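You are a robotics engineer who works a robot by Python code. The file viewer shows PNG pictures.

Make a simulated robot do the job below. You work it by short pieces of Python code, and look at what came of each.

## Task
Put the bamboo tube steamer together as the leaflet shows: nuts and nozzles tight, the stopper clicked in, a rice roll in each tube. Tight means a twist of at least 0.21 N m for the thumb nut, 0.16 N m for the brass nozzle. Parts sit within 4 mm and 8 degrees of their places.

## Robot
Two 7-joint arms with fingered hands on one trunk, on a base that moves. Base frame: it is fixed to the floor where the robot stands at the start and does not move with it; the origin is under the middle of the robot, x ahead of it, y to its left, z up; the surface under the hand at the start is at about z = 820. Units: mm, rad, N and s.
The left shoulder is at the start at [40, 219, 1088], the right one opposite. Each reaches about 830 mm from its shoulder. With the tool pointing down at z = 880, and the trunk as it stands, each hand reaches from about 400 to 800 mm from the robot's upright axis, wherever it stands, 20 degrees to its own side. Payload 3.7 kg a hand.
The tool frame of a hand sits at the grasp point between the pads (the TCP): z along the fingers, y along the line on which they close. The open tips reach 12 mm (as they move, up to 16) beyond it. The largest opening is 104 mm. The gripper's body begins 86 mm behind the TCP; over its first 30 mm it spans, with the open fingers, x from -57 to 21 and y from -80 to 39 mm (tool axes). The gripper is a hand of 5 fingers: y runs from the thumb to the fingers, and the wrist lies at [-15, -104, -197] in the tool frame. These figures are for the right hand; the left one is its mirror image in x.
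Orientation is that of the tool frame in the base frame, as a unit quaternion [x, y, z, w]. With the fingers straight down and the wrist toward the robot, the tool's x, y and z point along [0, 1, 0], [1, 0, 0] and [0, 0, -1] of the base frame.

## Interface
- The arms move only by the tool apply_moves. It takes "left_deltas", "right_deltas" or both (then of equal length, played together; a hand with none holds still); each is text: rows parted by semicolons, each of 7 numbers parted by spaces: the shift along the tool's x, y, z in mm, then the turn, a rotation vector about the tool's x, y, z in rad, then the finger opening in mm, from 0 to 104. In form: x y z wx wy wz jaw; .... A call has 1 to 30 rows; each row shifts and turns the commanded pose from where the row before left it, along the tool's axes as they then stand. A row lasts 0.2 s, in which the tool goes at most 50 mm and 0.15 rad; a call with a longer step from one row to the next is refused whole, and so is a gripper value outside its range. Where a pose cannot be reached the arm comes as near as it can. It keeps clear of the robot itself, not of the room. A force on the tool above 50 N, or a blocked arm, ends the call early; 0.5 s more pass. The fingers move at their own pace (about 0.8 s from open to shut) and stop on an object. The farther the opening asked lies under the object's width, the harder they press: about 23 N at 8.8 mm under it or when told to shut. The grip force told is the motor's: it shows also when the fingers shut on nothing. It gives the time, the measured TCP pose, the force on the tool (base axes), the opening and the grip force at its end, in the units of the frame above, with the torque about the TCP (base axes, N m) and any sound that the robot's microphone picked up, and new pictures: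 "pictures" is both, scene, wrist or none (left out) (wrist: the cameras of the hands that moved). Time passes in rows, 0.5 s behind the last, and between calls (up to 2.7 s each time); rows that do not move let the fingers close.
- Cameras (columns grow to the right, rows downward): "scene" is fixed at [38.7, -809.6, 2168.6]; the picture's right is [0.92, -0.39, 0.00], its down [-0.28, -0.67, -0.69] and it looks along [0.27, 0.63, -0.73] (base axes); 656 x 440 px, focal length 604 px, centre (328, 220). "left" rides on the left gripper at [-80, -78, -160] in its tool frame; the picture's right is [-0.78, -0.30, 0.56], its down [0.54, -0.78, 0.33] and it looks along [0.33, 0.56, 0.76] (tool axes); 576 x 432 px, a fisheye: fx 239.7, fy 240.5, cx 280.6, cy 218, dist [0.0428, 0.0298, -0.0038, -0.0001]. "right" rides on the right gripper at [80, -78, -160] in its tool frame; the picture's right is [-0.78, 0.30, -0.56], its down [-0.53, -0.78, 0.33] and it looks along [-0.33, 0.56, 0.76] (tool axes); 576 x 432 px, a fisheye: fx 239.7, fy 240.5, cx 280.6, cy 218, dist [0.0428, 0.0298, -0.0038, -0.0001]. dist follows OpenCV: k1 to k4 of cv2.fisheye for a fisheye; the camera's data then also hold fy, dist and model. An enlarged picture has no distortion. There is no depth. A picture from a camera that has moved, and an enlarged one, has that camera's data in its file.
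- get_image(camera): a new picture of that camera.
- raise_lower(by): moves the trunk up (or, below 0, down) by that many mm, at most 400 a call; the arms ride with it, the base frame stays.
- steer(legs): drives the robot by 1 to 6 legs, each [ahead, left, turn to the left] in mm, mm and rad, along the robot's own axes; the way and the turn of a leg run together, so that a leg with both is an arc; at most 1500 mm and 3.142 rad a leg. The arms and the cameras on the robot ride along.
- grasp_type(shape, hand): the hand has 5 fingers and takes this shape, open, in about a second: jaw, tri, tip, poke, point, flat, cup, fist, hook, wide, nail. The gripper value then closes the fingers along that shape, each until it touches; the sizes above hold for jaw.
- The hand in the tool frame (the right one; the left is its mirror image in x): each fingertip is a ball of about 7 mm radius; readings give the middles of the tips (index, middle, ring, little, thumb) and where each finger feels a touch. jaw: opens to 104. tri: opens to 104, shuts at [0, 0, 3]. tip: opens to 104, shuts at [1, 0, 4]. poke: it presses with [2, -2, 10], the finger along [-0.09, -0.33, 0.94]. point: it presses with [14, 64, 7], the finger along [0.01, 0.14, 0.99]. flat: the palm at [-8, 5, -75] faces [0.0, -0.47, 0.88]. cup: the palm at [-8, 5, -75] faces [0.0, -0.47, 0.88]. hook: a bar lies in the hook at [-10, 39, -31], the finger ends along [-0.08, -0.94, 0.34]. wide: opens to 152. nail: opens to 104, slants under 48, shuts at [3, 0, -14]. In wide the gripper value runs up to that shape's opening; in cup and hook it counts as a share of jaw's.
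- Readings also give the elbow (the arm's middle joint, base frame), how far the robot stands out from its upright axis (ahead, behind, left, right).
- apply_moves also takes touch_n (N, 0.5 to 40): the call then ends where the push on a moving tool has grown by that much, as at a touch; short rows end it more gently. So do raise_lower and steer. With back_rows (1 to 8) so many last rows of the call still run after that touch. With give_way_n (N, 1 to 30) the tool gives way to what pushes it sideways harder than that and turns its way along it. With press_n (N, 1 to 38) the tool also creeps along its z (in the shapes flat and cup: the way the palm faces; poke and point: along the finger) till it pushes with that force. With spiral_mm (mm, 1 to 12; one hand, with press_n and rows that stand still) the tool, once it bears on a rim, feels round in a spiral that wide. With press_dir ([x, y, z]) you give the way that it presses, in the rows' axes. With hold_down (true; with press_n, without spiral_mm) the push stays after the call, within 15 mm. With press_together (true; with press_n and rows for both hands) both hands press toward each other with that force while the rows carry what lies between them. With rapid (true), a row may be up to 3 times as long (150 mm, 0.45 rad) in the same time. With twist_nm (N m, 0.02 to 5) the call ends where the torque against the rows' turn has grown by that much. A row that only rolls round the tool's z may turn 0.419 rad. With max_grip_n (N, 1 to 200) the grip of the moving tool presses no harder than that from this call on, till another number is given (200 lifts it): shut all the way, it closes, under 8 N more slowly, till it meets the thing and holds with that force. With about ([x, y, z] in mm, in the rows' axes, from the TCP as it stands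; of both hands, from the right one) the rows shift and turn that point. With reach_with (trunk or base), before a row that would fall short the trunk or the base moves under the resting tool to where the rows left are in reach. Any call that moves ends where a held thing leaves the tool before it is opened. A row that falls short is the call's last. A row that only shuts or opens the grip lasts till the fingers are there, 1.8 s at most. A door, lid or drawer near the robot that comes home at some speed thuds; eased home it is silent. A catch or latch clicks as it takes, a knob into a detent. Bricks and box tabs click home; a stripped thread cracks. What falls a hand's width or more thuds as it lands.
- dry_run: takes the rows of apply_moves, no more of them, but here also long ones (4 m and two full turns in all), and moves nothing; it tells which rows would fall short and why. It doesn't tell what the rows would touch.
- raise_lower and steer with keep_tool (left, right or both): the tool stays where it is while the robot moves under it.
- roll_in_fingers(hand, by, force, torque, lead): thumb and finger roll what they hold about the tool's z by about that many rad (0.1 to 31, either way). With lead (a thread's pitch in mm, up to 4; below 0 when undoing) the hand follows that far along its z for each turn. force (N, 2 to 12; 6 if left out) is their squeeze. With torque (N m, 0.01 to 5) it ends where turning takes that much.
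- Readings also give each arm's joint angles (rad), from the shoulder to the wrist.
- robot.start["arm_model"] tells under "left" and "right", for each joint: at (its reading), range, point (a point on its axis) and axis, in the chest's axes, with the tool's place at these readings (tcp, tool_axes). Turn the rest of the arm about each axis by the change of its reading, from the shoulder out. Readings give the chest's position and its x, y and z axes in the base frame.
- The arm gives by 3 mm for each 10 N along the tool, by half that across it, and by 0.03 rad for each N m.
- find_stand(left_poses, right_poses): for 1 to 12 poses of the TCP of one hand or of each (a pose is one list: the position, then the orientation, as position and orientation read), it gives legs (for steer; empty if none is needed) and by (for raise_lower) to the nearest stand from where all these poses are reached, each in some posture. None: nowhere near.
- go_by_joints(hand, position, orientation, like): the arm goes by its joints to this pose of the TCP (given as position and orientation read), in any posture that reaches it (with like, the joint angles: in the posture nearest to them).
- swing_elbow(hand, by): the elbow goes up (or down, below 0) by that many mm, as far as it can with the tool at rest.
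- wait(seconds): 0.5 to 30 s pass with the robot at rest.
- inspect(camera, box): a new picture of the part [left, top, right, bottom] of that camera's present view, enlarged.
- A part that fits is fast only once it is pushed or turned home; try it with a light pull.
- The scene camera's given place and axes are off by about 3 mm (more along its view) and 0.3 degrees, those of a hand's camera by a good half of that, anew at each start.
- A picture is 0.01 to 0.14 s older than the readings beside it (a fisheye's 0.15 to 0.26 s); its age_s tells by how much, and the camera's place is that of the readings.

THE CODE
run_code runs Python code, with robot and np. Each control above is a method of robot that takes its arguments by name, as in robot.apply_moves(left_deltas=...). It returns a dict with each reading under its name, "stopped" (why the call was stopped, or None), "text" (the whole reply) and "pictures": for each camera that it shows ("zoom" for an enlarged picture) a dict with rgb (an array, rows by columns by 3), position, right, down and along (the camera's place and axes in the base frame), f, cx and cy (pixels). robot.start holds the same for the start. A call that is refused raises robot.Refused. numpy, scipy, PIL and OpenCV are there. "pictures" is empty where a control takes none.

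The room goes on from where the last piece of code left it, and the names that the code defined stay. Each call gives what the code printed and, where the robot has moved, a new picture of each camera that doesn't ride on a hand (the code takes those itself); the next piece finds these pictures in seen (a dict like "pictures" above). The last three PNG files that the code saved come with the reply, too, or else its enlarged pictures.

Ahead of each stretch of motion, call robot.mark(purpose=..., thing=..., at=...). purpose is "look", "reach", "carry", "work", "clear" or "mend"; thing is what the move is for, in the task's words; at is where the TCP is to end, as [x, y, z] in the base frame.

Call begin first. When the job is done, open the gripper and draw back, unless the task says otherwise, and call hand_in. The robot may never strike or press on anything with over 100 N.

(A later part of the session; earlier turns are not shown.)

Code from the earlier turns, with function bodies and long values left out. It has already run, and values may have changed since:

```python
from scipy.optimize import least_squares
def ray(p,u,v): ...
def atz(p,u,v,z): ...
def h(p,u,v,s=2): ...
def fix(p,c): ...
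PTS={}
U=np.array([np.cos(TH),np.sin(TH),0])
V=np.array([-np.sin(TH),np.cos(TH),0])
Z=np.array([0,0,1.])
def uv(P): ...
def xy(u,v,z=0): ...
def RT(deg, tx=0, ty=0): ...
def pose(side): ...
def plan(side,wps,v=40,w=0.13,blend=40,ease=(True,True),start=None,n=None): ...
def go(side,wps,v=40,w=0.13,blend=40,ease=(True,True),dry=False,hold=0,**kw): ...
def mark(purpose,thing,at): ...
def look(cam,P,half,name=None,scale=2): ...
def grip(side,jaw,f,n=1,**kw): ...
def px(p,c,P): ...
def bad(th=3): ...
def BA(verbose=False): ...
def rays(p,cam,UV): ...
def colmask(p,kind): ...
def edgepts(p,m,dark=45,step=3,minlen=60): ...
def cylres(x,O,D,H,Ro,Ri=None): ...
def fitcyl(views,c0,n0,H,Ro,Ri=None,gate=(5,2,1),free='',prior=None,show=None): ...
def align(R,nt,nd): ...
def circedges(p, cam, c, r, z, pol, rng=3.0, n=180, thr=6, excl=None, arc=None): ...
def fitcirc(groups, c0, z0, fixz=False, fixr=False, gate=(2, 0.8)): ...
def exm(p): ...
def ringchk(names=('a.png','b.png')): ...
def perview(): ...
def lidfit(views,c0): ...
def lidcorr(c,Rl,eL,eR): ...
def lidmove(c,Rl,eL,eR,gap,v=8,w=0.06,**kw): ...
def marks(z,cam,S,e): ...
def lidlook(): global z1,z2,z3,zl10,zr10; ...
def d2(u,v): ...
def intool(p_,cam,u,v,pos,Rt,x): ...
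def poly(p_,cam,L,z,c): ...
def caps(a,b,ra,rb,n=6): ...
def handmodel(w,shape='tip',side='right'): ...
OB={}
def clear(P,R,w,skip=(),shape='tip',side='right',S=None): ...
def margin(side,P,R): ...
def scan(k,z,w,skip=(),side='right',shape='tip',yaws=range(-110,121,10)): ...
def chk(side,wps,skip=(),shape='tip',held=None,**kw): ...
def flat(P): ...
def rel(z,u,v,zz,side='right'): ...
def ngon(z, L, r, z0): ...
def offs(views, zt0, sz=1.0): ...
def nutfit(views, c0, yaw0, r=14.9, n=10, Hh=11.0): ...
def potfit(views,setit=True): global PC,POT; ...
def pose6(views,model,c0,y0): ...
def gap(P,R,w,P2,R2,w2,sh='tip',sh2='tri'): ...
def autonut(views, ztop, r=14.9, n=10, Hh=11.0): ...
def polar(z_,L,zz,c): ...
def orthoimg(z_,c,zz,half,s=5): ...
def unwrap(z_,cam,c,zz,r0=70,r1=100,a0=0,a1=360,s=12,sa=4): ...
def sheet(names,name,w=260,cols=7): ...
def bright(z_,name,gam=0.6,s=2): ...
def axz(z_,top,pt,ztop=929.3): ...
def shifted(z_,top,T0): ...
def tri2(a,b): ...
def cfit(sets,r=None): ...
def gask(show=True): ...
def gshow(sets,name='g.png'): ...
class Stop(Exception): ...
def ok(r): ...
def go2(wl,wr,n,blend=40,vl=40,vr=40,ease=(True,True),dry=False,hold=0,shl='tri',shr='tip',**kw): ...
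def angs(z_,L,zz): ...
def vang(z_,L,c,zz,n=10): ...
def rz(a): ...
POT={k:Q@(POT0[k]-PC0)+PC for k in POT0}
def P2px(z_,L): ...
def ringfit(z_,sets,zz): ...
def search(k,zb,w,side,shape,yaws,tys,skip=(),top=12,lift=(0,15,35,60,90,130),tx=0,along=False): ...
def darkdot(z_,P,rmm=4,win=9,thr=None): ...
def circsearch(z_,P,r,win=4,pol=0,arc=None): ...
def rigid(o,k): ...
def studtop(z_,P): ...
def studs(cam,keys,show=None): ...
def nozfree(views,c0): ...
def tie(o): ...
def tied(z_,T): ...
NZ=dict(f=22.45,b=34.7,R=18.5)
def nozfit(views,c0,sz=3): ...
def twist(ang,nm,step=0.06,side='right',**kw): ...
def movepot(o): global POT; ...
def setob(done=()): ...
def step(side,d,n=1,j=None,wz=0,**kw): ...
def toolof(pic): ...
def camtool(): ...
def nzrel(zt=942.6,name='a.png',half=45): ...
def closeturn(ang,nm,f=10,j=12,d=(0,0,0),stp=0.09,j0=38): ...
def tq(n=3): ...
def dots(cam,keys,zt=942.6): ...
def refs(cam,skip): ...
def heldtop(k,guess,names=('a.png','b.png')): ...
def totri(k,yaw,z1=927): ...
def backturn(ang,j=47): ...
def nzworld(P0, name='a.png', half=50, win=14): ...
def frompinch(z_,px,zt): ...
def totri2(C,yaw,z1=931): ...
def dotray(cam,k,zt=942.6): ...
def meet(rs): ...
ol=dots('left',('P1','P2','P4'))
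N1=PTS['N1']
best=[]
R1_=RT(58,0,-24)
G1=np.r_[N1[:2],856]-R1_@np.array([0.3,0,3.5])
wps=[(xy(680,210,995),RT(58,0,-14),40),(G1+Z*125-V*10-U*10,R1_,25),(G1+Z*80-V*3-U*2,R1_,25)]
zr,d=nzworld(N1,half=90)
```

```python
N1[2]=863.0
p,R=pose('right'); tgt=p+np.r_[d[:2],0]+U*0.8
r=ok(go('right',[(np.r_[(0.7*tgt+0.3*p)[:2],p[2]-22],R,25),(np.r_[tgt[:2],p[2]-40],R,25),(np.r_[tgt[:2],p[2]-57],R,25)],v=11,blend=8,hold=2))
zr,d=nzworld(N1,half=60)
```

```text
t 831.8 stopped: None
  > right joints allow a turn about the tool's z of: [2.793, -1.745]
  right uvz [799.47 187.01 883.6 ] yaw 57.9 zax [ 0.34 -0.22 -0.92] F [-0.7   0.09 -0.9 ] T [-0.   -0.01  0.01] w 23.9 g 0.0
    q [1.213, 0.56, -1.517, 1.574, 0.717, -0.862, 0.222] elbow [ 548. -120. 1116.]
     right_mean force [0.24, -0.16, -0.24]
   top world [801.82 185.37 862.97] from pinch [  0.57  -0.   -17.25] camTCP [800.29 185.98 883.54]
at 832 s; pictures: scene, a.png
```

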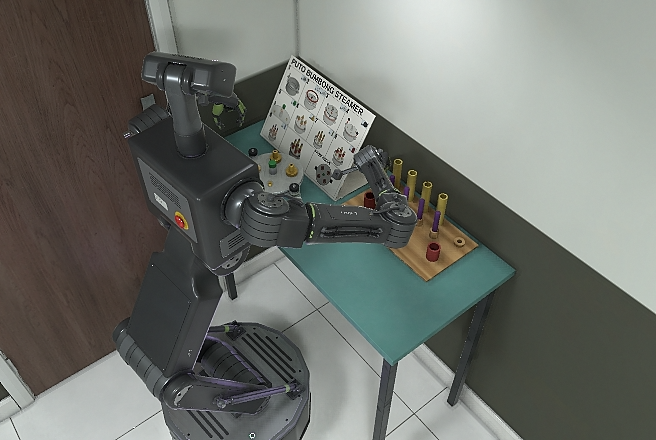

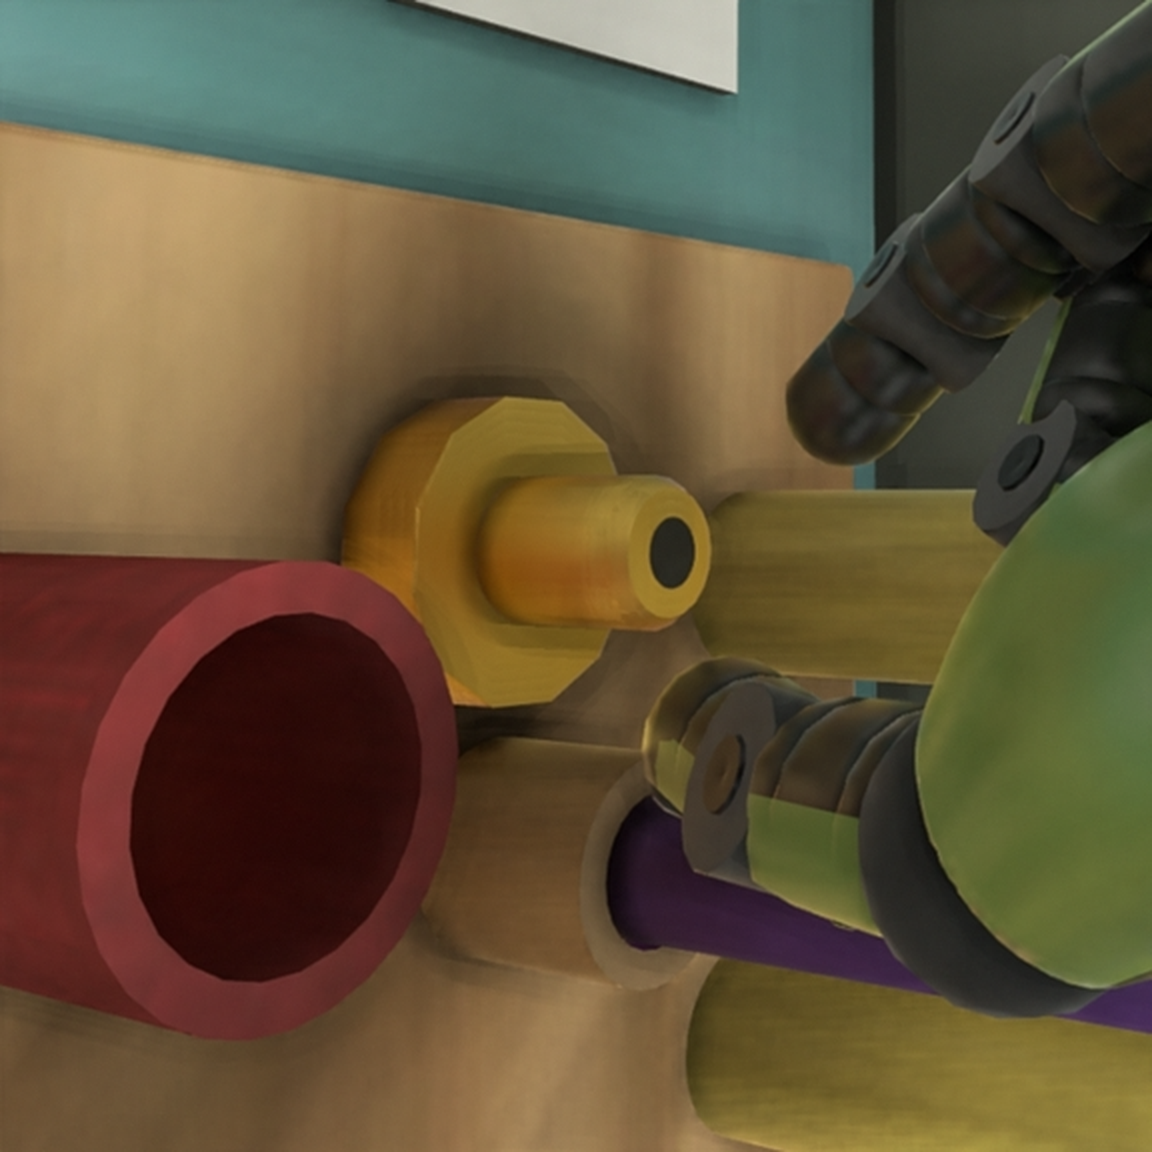

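```python
dd=darkdot(zr,N1)
t,n,b=nozfit([(zr,tuple(dd),[(504,397),(555,401),(605,444),(452,433),(420,510),(415,597),(497,705),(552,701),(600,655)],[])],N1,sz=30)
def nozfit_up(z_,dc,Lt,c0):
    q=fix(z_,z_['cam'])
    def f(x):
        oo,d_=ray(q,*h(z_,*dc)[1:]); o=[np.cross(x-oo,d_)/0.1]
        for u,v in Lt: P=atz(q,*h(z_,u,v)[1:],x[2]-NZ['f']); o.append([(np.hypot(*(P-x)[:2])-NZ['R'])/0.3])
        return np.concatenate(o)
    s=least_squares(f,c0); print('upright fit',uv(s.x),'rms %.2f'%s.fun.std()); return s.x
t=nozfit_up(zr,tuple(dd),[(504,397),(555,401),(605,444),(452,433),(420,510),(415,597),(497,705),(552,701),(600,655)],N1)
pc,Rc=camtool(); print(uv(t-(pc+Rc@np.array([0.3,0,3.5]))))
```

```text
nozzle top [804.08 185.35 861.18] n [0. 0. 1.] bottom [803.93 185.2  826.48] rms 0.54
upright fit [804.19 185.27 860.99] rms 0.60
[  2.93  -0.1  -19.23]
at 832 s; pictures: none, as the robot has not moved
```

```python
N1[2]=861.4
p,R=pose('right'); tgt=p+U*2.4-V*0.1-Z*25.8
r=go('right',[(np.r_[tgt[:2],p[2]-8],R,25),(tgt,R,25)],v=6,blend=4,hold=2,touch_n=3)
zr,d=nzworld(N1,half=45); print(R.T@np.r_[d[:2],0])
```

```text
t 833.6 stopped: None
  > right joints allow a turn about the tool's z of: [2.618, -1.745]
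  right uvz [802.08 187.85 858.2 ] yaw 57.9 zax [ 0.34 -0.22 -0.92] F [ 0.13 -0.66  0.9 ] T [0.01 0.03 0.01] w 23.9 g 0.1
    q [1.166, 0.536, -1.524, 1.517, 0.675, -0.813, 0.223] elbow [ 544. -115. 1102.]
     right_mean force [0.42, -0.17, -0.35]
Traceback (most recent call last):
  File "code275", line 4, in <module>
    zr,d=nzworld(N1,half=45); print(R.T@np.r_[d[:2],0])
         ~~~~~~~^^^^^^^^^^^^
  File "code245", line 5, in nzworld
    P=atz(fix(z_,'right'),*h(z_,*dd)[1:],P0[2]+dz); d=P-(p+R@np.array([0.3,0,3.5])); print('   top world',uv(P),'from pinch',uv(d),'camTCP',uv(p)); return z_,d
                           ~^^^^^^^^
TypeError: Value after * must be an iterable, not NoneType
at 834 s; pictures: scene, a.png
```

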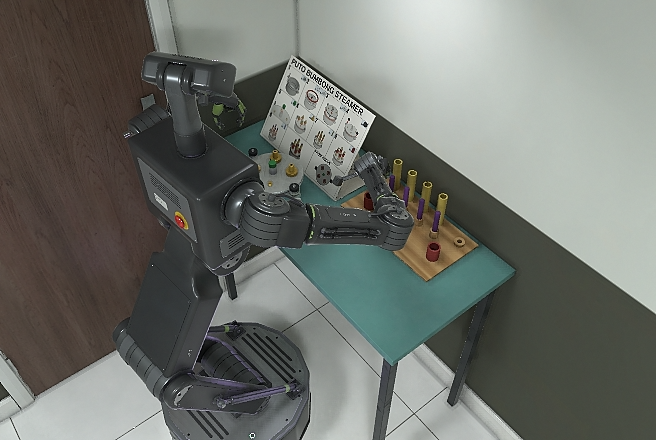

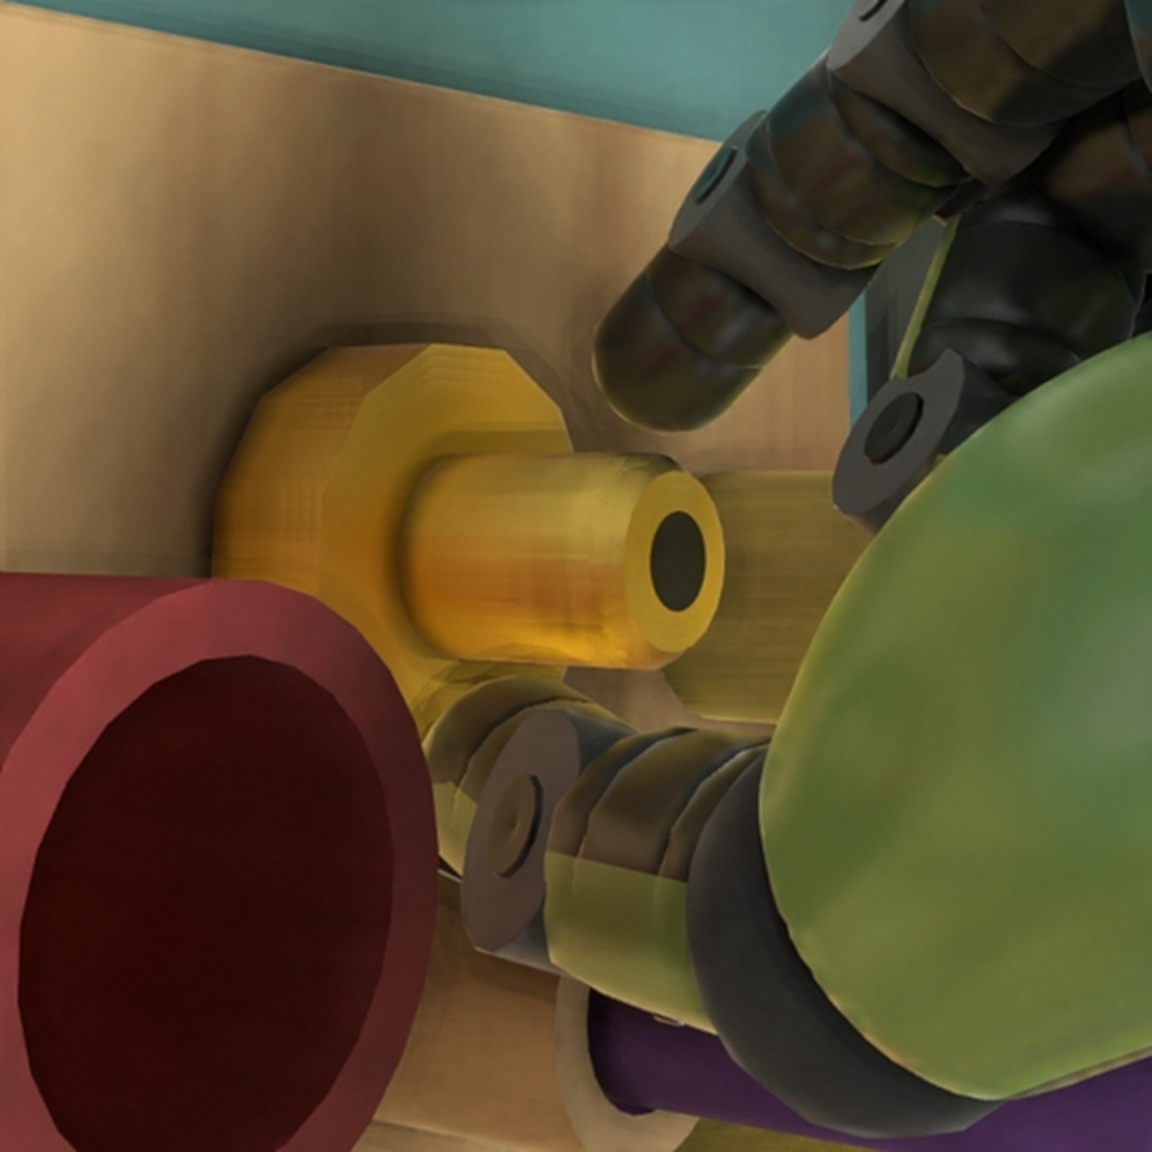

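```python
z_=look('right',N1-Z*8,45,'a.png'); d=frompinch(z_,(678,561),861.4)
t=nozfit_up(z_,(678,561),[(430,344),(504,350),(563,410),(366,394),(323,490)],N1)
pc,Rc=camtool(); d2=t-(pc+Rc@np.array([0.3,0,3.5])); print(uv(d2),Rc.T@np.r_[d2[:2],0])
```

```text
top world [803.01 185.6  860.76] from pinch [ 0.67 -1.08  7.16] tool [-1.04 -0.56  0.46]
upright fit [800.69 185.74 862.42] rms 0.35
[-1.65 -0.94  8.82] [ 0.82 -1.67 -0.36]
at 834 s; pictures: a.png
```

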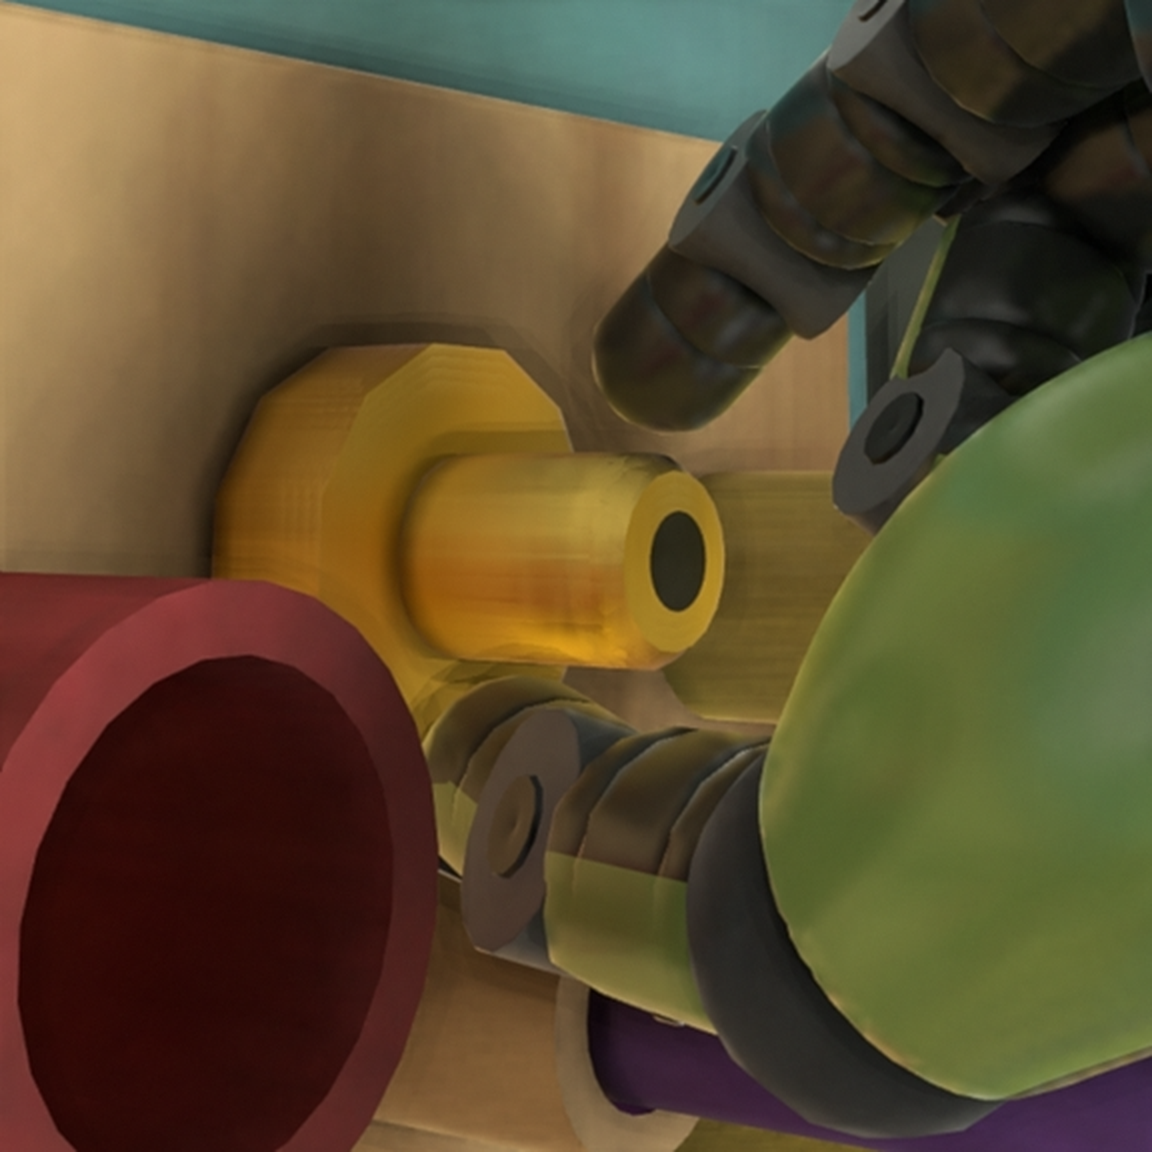

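```python
r=ok(step('right',[-0.2,-0.7,0],1,j=21,max_grip_n=8))
r=grip('right',4,8,n=2)
OB.pop('N1',None)
p,R=pose('right')
mark('carry','brass nozzle',np.r_[POT['P3'][:2],943])
def heldS(R,w=16): # hand plus the upright nozzle
    m=np.array([0.3,0,3.5]); dn=R.T@(-Z); return np.r_[handmodel(w),[[*(m+dn*20),18.5]]]
print('clear up',[clear(p+Z*dz,R,16,S=heldS(R)) for dz in (10,40,70,100)])
r=ok(go('right',[(p+Z*40,R,4)],v=10,ease=(True,False)))
```

```text
t 834.3 stopped: None
  > right joints allow a turn about the tool's z of: [2.618, -1.745]
  right uvz [801.3  186.51 856.8 ] yaw 57.9 zax [ 0.34 -0.22 -0.92] F [-0.08 -0.29 -0.3 ] T [-0.   -0.01 -0.01] w 22.2 g 5.6
    q [1.164, 0.539, -1.524, 1.52, 0.675, -0.813, 0.223] elbow [ 544. -117. 1104.]
     right_touch [[1.1, 9.0, 2.6], None, None, None, [0.7, -7.7, 1.9]]
t 835.2 stopped: None
  > right joints allow a turn about the tool's z of: [2.618, -1.745]
  right uvz [801.71 186.5  857.1 ] yaw 57.9 zax [ 0.34 -0.22 -0.91] F [ 0.23 -0.68  0.7 ] T [ 0.01 -0.03 -0.03] w 17.4 g 8.2
    q [1.166, 0.538, -1.524, 1.518, 0.675, -0.813, 0.223] elbow [ 546. -116. 1105.]
     right_mean force [-0.32, -0.16, 0.87]
     right_touch [[1.2, 8.5, 3.3], None, None, None, [1.7, -8.0, 2.1]]
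    tips [[0.3, 12.9, 2.1], [-7.5, -3.2, -57.4], [-24.4, -6.6, -64.1], [-35.5, -7.3, -68.7], [1.1, -14.7, 2.3]]
clear up [(np.float64(4.390303607242892), 'cupR1'), (np.float64(9.590303607242891), 'R1'), (np.float64(9.559280662708506), 'leaf'), (np.float64(9.841408712167606), 'R1')]
t 836.9 stopped: None
  > right joints allow a turn about the tool's z of: [2.967, -1.92]
  right uvz [801.29 184.95 898.8 ] yaw 57.9 zax [ 0.34 -0.22 -0.92] F [-0.68  0.91 -1.1 ] T [ 0.02 -0.01 -0.02] w 17.5 g 7.9
    q [1.227, 0.565, -1.496, 1.588, 0.745, -0.888, 0.201] elbow [ 550. -125. 1122.]
     right_touch [[1.3, 9.4, 3.7], None, None, None, [0.9, -8.1, 1.9]]
at 837 s; pictures: scene
```

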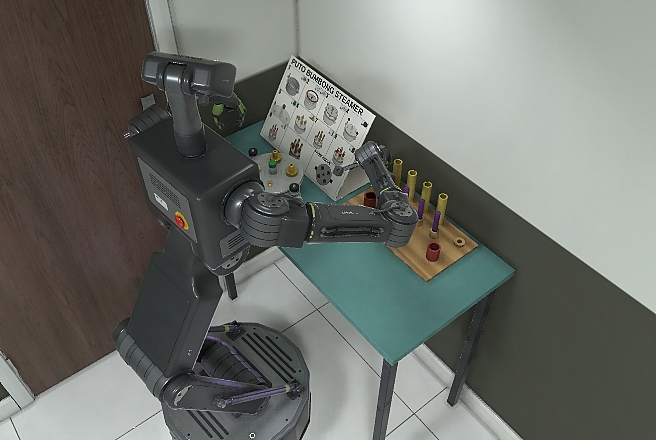

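```python
p,R=pose('right'); Rp=RT(100,0,-24); P3=POT['P3']; hov=np.r_[P3[:2],952]-Rp@np.array([0.3,0,3.5])
wps=[(p+Z*25-U*8,R,4),(xy(735,180,975),R,4),(xy(610,265,1000),RT(82,0,-24),4),(np.r_[hov[:2],992],Rp,4),(hov,Rp,4)]
pl_=plan('right',wps,v=10,w=0.05,blend=20); print(min((clear(q,S_,16,('P3',),S=heldS(S_))+(uv(q).round(),) for q,S_,j in pl_),key=lambda x:x[0]))
go('right',wps,v=[14,28,45,45,14],w=0.14,blend=20,dry=True)
```

```text
(np.float64(5.5), 'pot', array([508., 363., 955.]))
16 rows; every row is in reach
right fingertips at the last pose, as now bent (base frame): [[388.0, 498.0, 949.0], [379.0, 476.0, 1008.0], [391.0, 480.0, 1022.0], [400.0, 483.0, 1031.0], [399.0, 473.0, 950.0]]
at 837 s; pictures: scene
```

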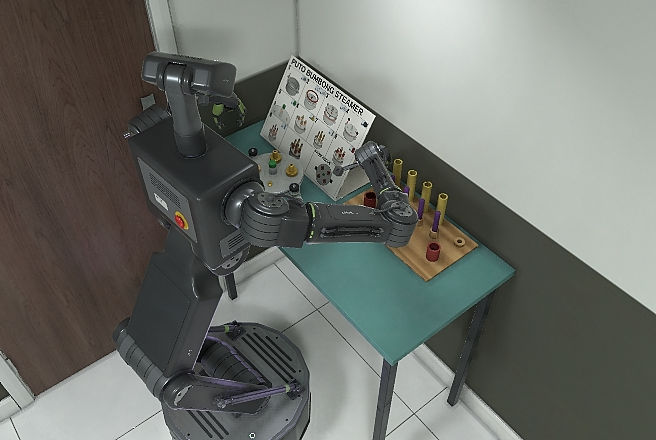

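```python
r=ok(go('right',wps,v=[14,28,45,45,12],w=0.14,blend=20,hold=2))
```

```text
t 840.5 stopped: None
  > right joints allow a turn about the tool's z of: [1.571, -2.618]
  right uvz [508.41 363.23 951.8 ] yaw 100.2 zax [ 0.41  0.07 -0.91] F [ 1.04  0.75 -1.5 ] T [-0.01  0.01 -0.02] w 17.5 g 8.1
    q [1.283, 0.241, -1.604, 2.178, 0.714, -1.129, 0.257] elbow [ 575.  -22. 1124.]
     right_mean force [0.46, 0.09, -1.54]
     right_touch [[1.5, 8.8, 3.0], None, None, None, [1.7, -8.0, 1.4]]
at 841 s; pictures: scene
```

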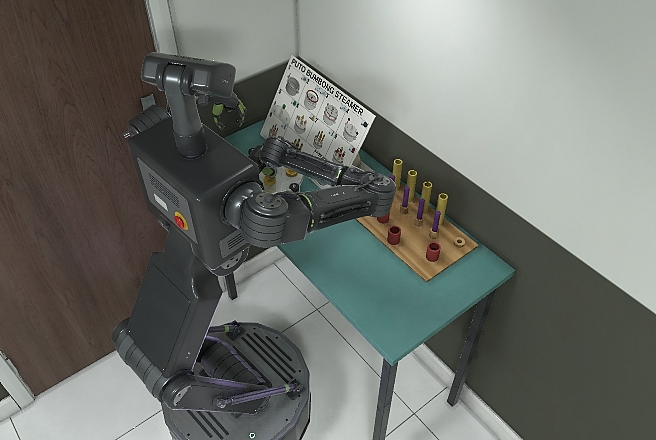

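```python
p,R=pose('right')
zr=look('right',POT['P3']+Z*16,35,'a.png'); zl=look('left',POT['P3']+Z*16,35,'b.png'); zs=look('scene',POT['P3']+Z*16,45,'c.png')
orr=refs('right','P3'); ol=refs('left','P3')
g=p+R@np.array([0.3,0,3.5])+Z*7
print(darkdot(zr,g,win=14),darkdot(zl,g,win=14))
```

```text
right P1 no dot
   right P2 no dot
   right dot P4 [504.43 443.23 942.6 ] d [-2.02 -2.5   0.  ]
   left dot P1 [587.61 447.98 942.6 ] d [-1.17 -0.74  0.  ]
   left dot P2 [590.48 365.59 942.6 ] d [-1.1  -0.75  0.  ]
   left dot P4 [505.07 445.17 942.6 ] d [-1.38 -0.56  0.  ]
[859.54 552.56] None
at 841 s; pictures: a.png, b.png, c.png
```

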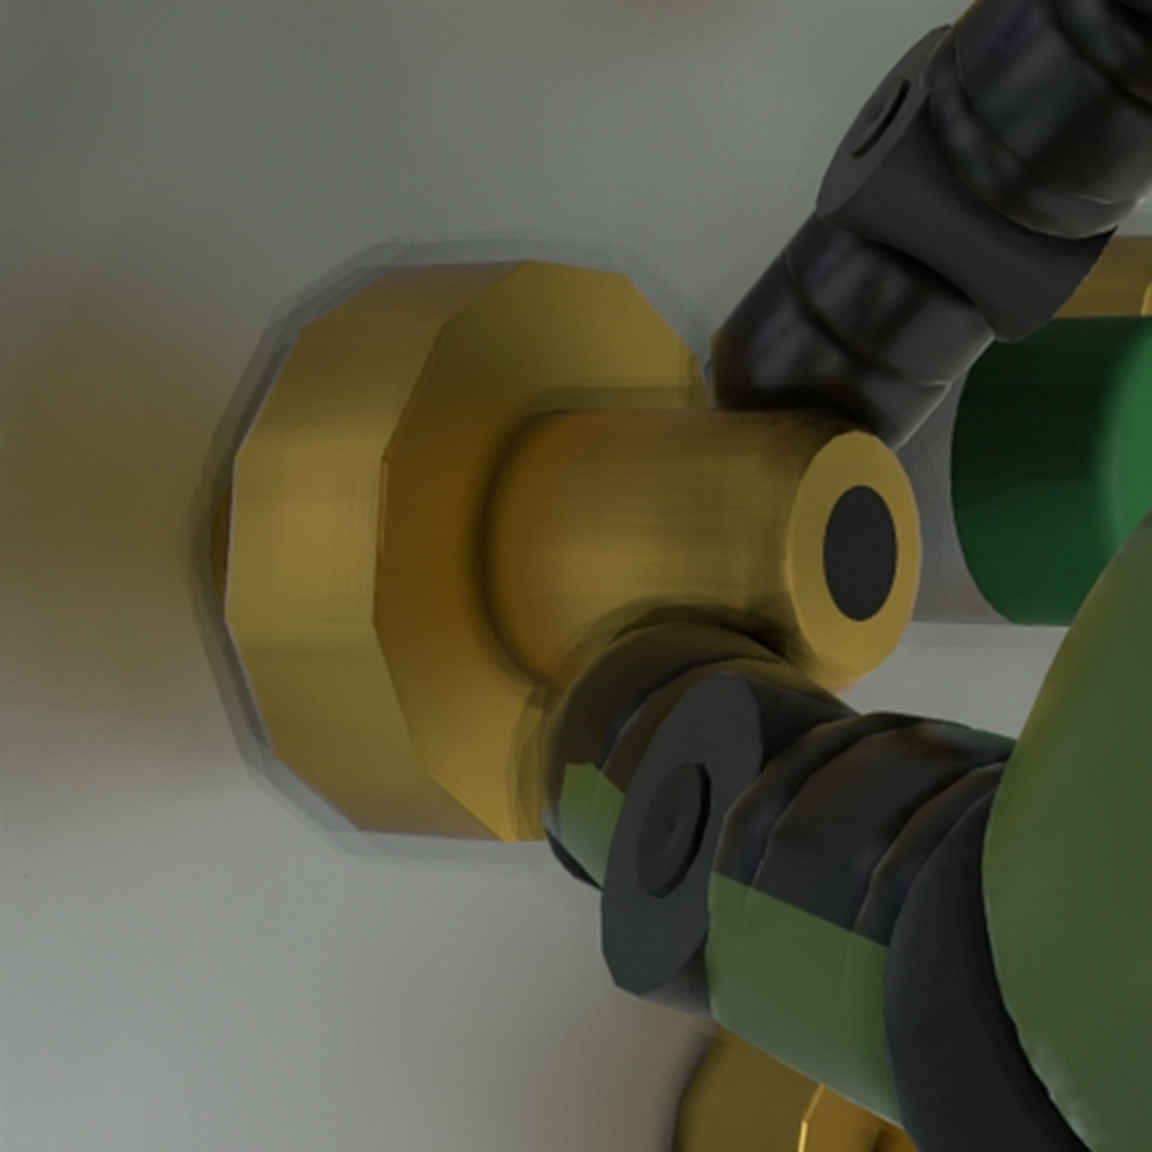

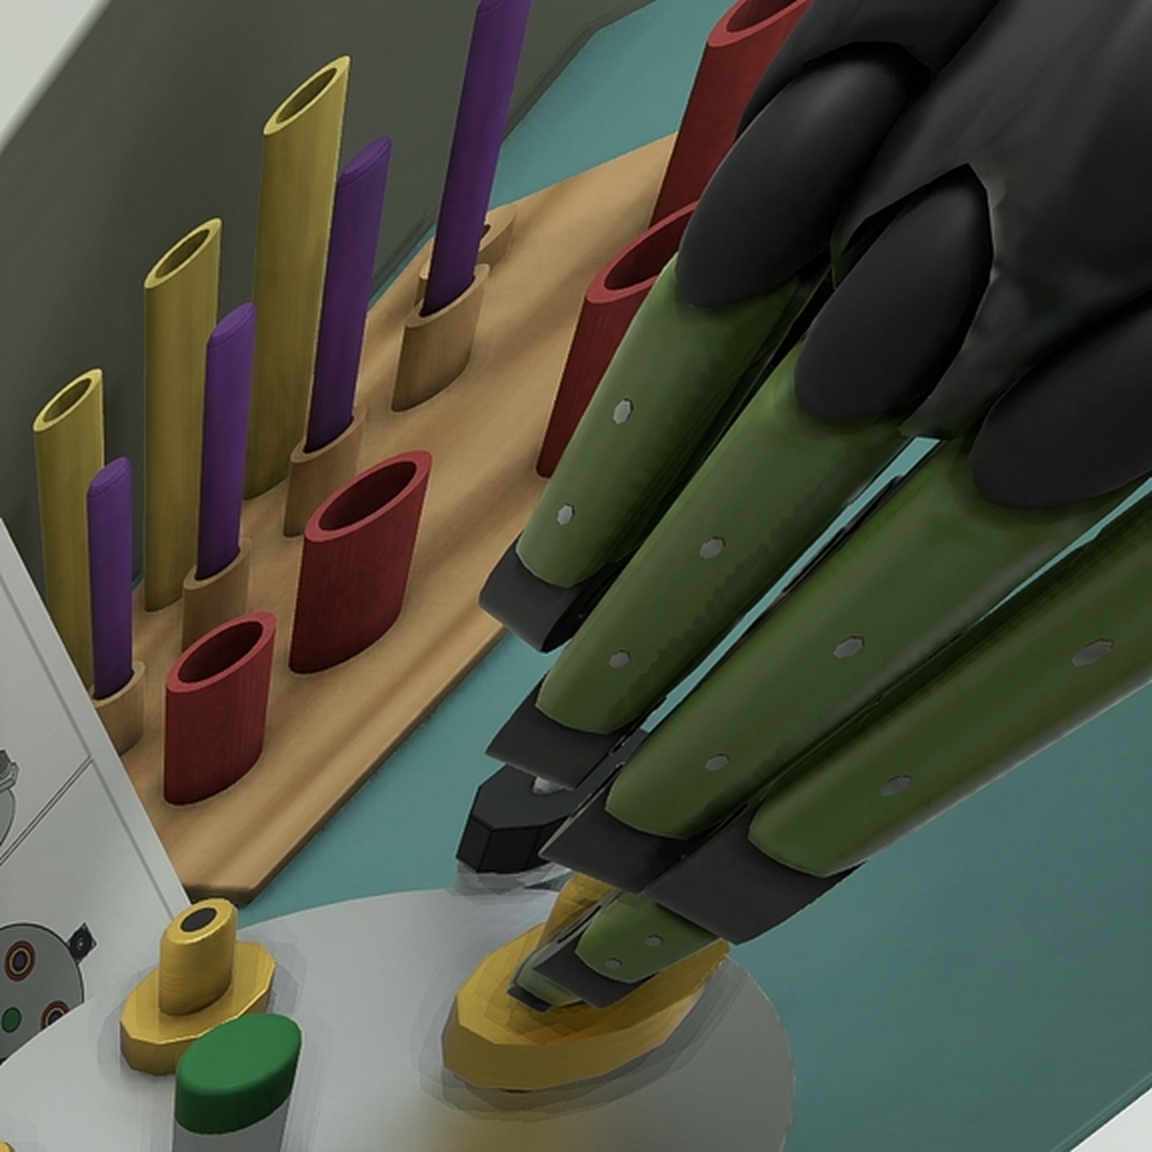

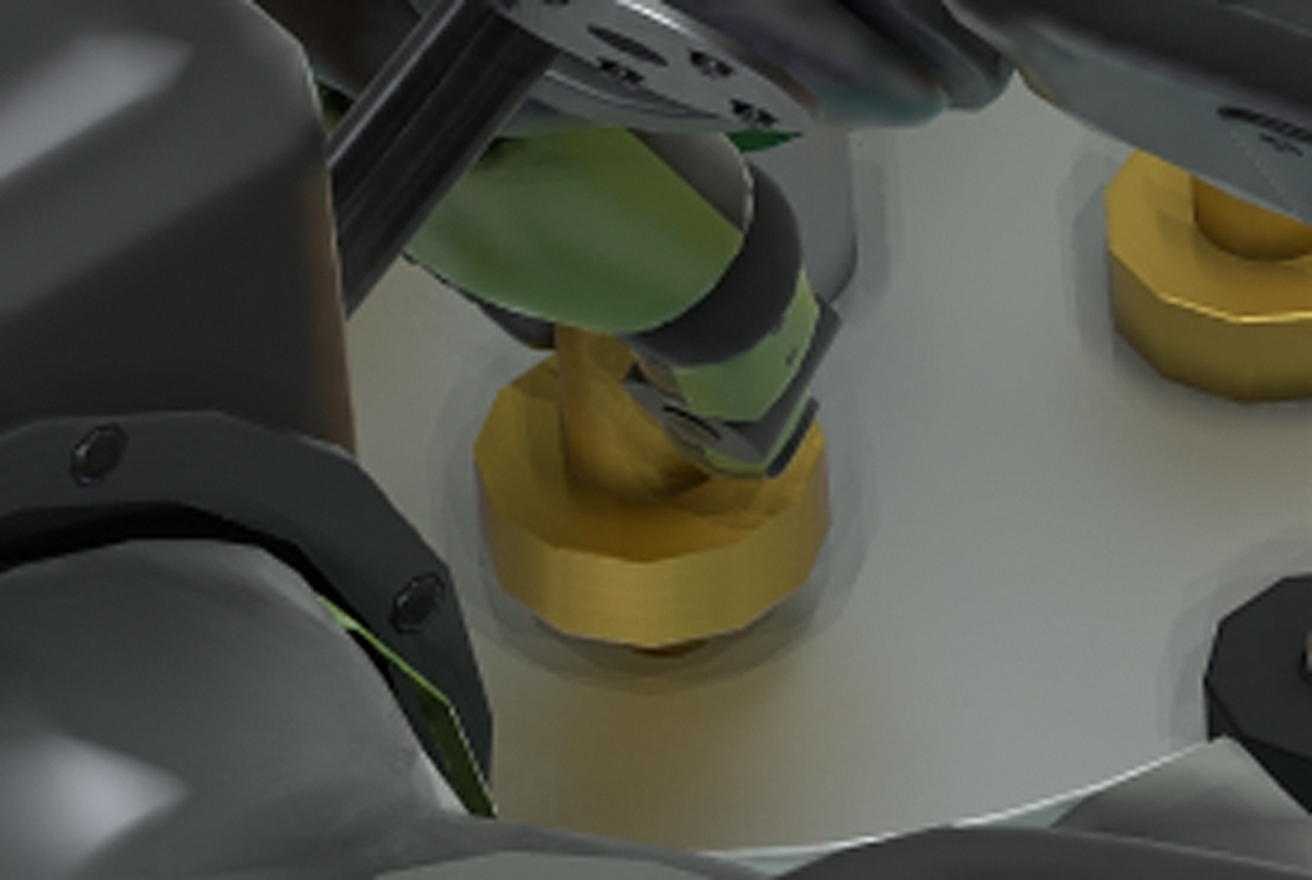

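```python
g=robot.get_image(camera='left')['pictures']['left']
zl=look('left',POT['P3']+Z*8,20,'b.png')
z2=look('right',np.r_[POT['NK'][:2],940],60,'a.png')
```

```text
at 841 s; pictures: b.png, a.png
```

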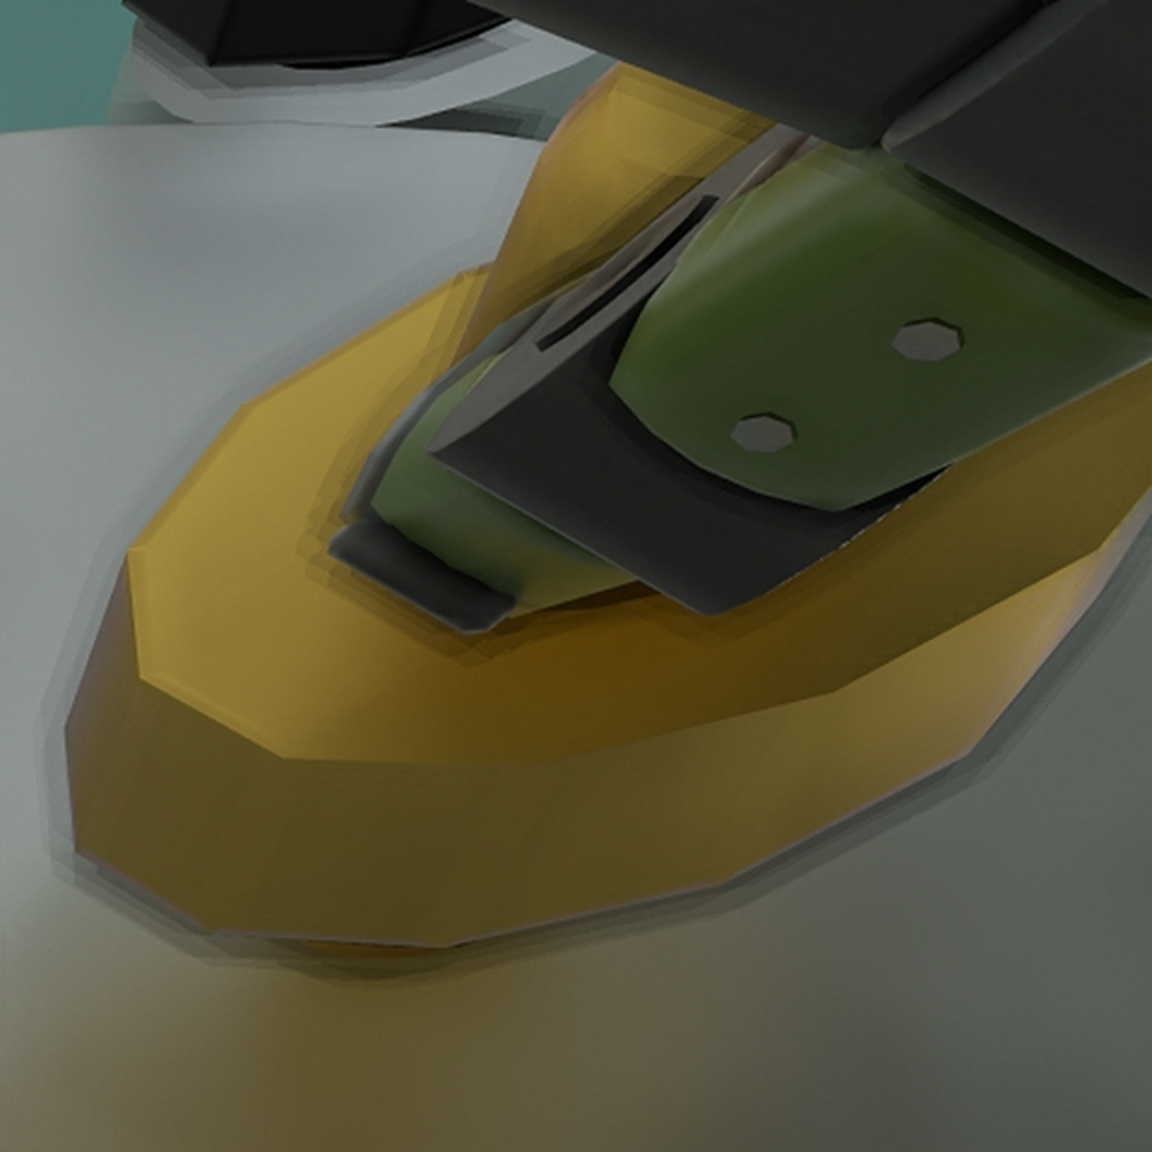

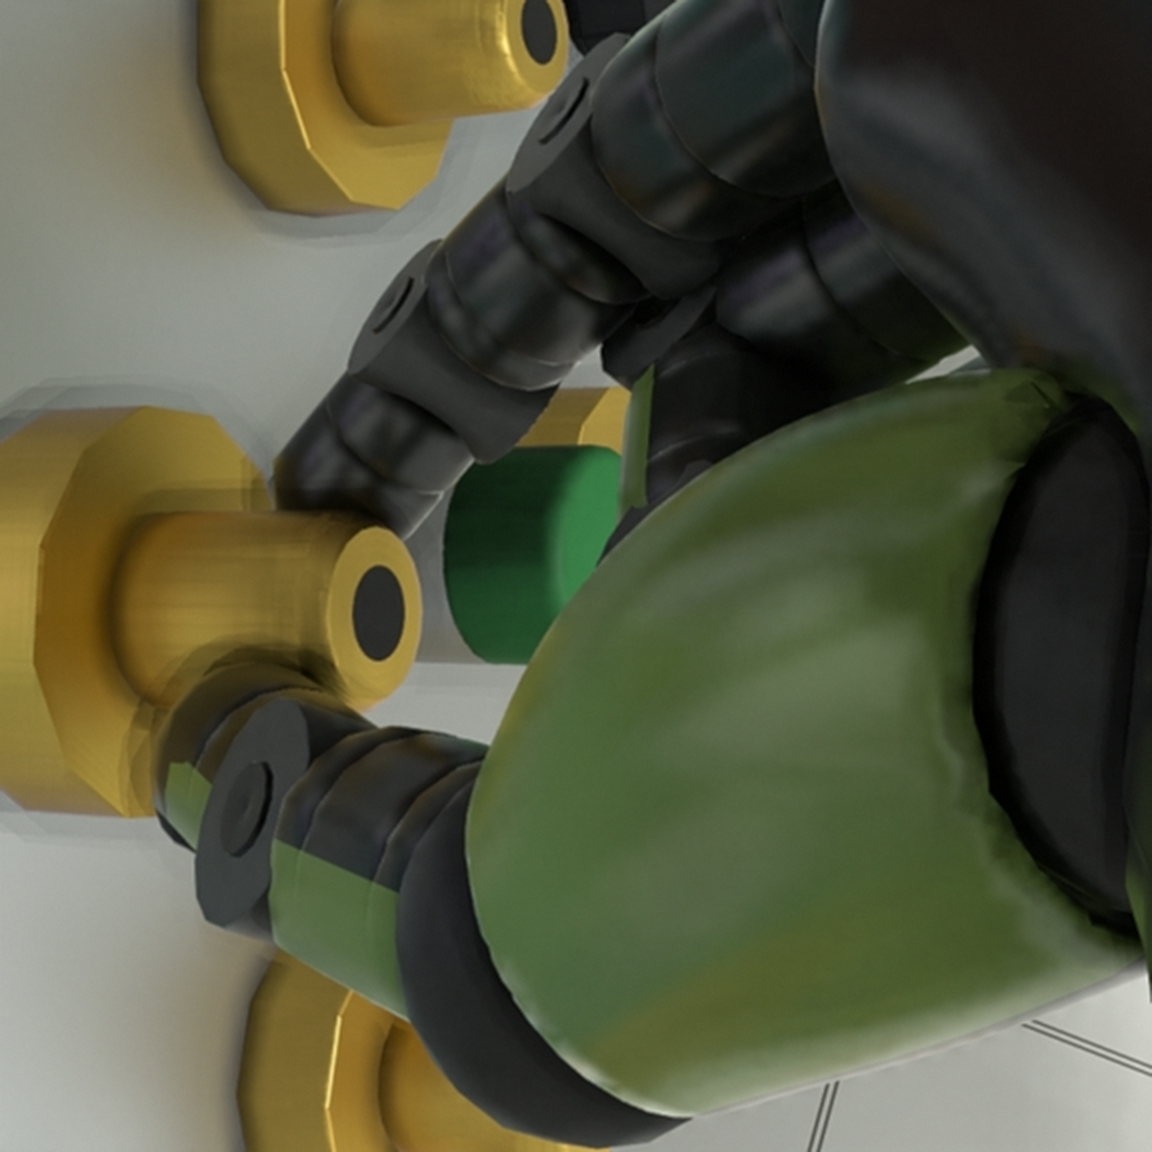

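```python
def tie3(z_,dotsL,rings):
    q=fix(z_,z_['cam'])
    def f(x):
        o=[x/5]
        for k,px in dotsL: oo,d_=ray(q,*h(z_,*px)[1:]); o.append(np.cross(np.r_[POT[k][:2],942.5]-oo-x,d_)/0.1)
        for k,zz,L in rings:
            for px in L:
                oo,d_=ray(q,*h(z_,*px)[1:]); oo=oo+x; P=oo+d_*(zz-oo[2])/d_[2]; o.append([(np.hypot(*(P-POT[k])[:2])-18.55)/0.3])
        return np.concatenate(o)
    s=least_squares(f,np.zeros(3)); print('  tie3',uv(s.x),'rms %.2f'%s.fun[3:].std()); return np.eye(3),s.x
Tr=tie3(z2,[('P4',(539,30))],[('P4',920.05,[(284,70),(306,147),(351,202),(401,209),(437,178)]),('P4',907.8,[(198,85),(222,160),(272,210)]),('P2',920.05,[(341,1015),(326,1105)]),('P2',907.8,[(237,1088),(253,995)])])
vr=(tied(zr,Tr),(859.5,552.6),[(532,261),(627,274),(441,325),(383,458),(374,622),(419,767),(505,842)],[(389,266),(301,329),(235,460),(225,617),(273,755),(358,828)])
vl=(tied(zl,tie(ol)),None,[(460,272),(245,405),(128,550),(141,678),(282,756),(535,763),(833,692),(1098,552)],[(64,728),(76,850),(208,933),(440,946),(725,884),(970,755)])
g=p+R@np.array([0.3,0,3.5])+Z*7
t,n,b=nozfit([vr,vl],g)
for v_ in (vr,vl): nozfit([v_],g)
print('d',uv(b-POT['P3']))
# the stud's visible foot in the right picture
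q=fix(vr[0],'right'); print(uv(atz(q,*h(zr,212,550)[1:],907.8)-POT['P3']))
```

```text
tie3 [0.51 0.44 1.17] rms 0.71
  nozzle top [509.18 363.36 957.3 ] n [0.   0.01 1.  ] bottom [509.08 363.18 922.6 ] rms 0.35
  nozzle top [509.   363.14 957.53] n [0. 0. 1.] bottom [508.96 363.08 922.83] rms 0.34
  nozzle top [509.01 363.7  957.62] n [0.   0.01 1.  ] bottom [508.95 363.43 922.92] rms 0.35
d [-0.48 -0.16  4.  ]
[ -3.79  -3.73 -10.8 ]
at 841 s; pictures: none, as the robot has not moved
```

```python
top0,bot0=t.copy(),b.copy(); zl_0=zl; zr_0=zr
p,R=pose('right'); d=POT['P3']-b; d[2]=-2.2
r=ok(go('right',[(p+d,R,4)],v=2.5,ease=(False,False),hold=3))
zl=look('left',POT['P3']+Z*8,20,'b.png'); z2=look('right',np.r_[POT['NK'][:2],940],60,'a.png'); ol=refs('left','P3')
```

```text
t 841.6 stopped: None
  > right joints allow a turn about the tool's z of: [1.571, -2.618]
  right uvz [508.69 363.88 950.5 ] yaw 100.2 zax [ 0.41  0.07 -0.91] F [ 0.14 -0.25 -2.2 ] T [0.01 0.05 0.  ] w 17.7 g 7.7
    q [1.279, 0.239, -1.606, 2.173, 0.71, -1.126, 0.255] elbow [ 572.  -23. 1121.]
     right_mean force [0.07, -0.13, -1.44]
     right_touch [[1.5, 8.9, 2.6], None, None, None, [1.1, -8.2, 2.1]]
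   left dot P1 [587.74 448.12 942.6 ] d [-1.05 -0.6   0.  ]
   left dot P2 [590.6  365.69 942.6 ] d [-0.99 -0.65  0.  ]
   left dot P4 [505.2  445.31 942.6 ] d [-1.25 -0.43  0.  ]
at 842 s; pictures: scene, b.png, a.png
```

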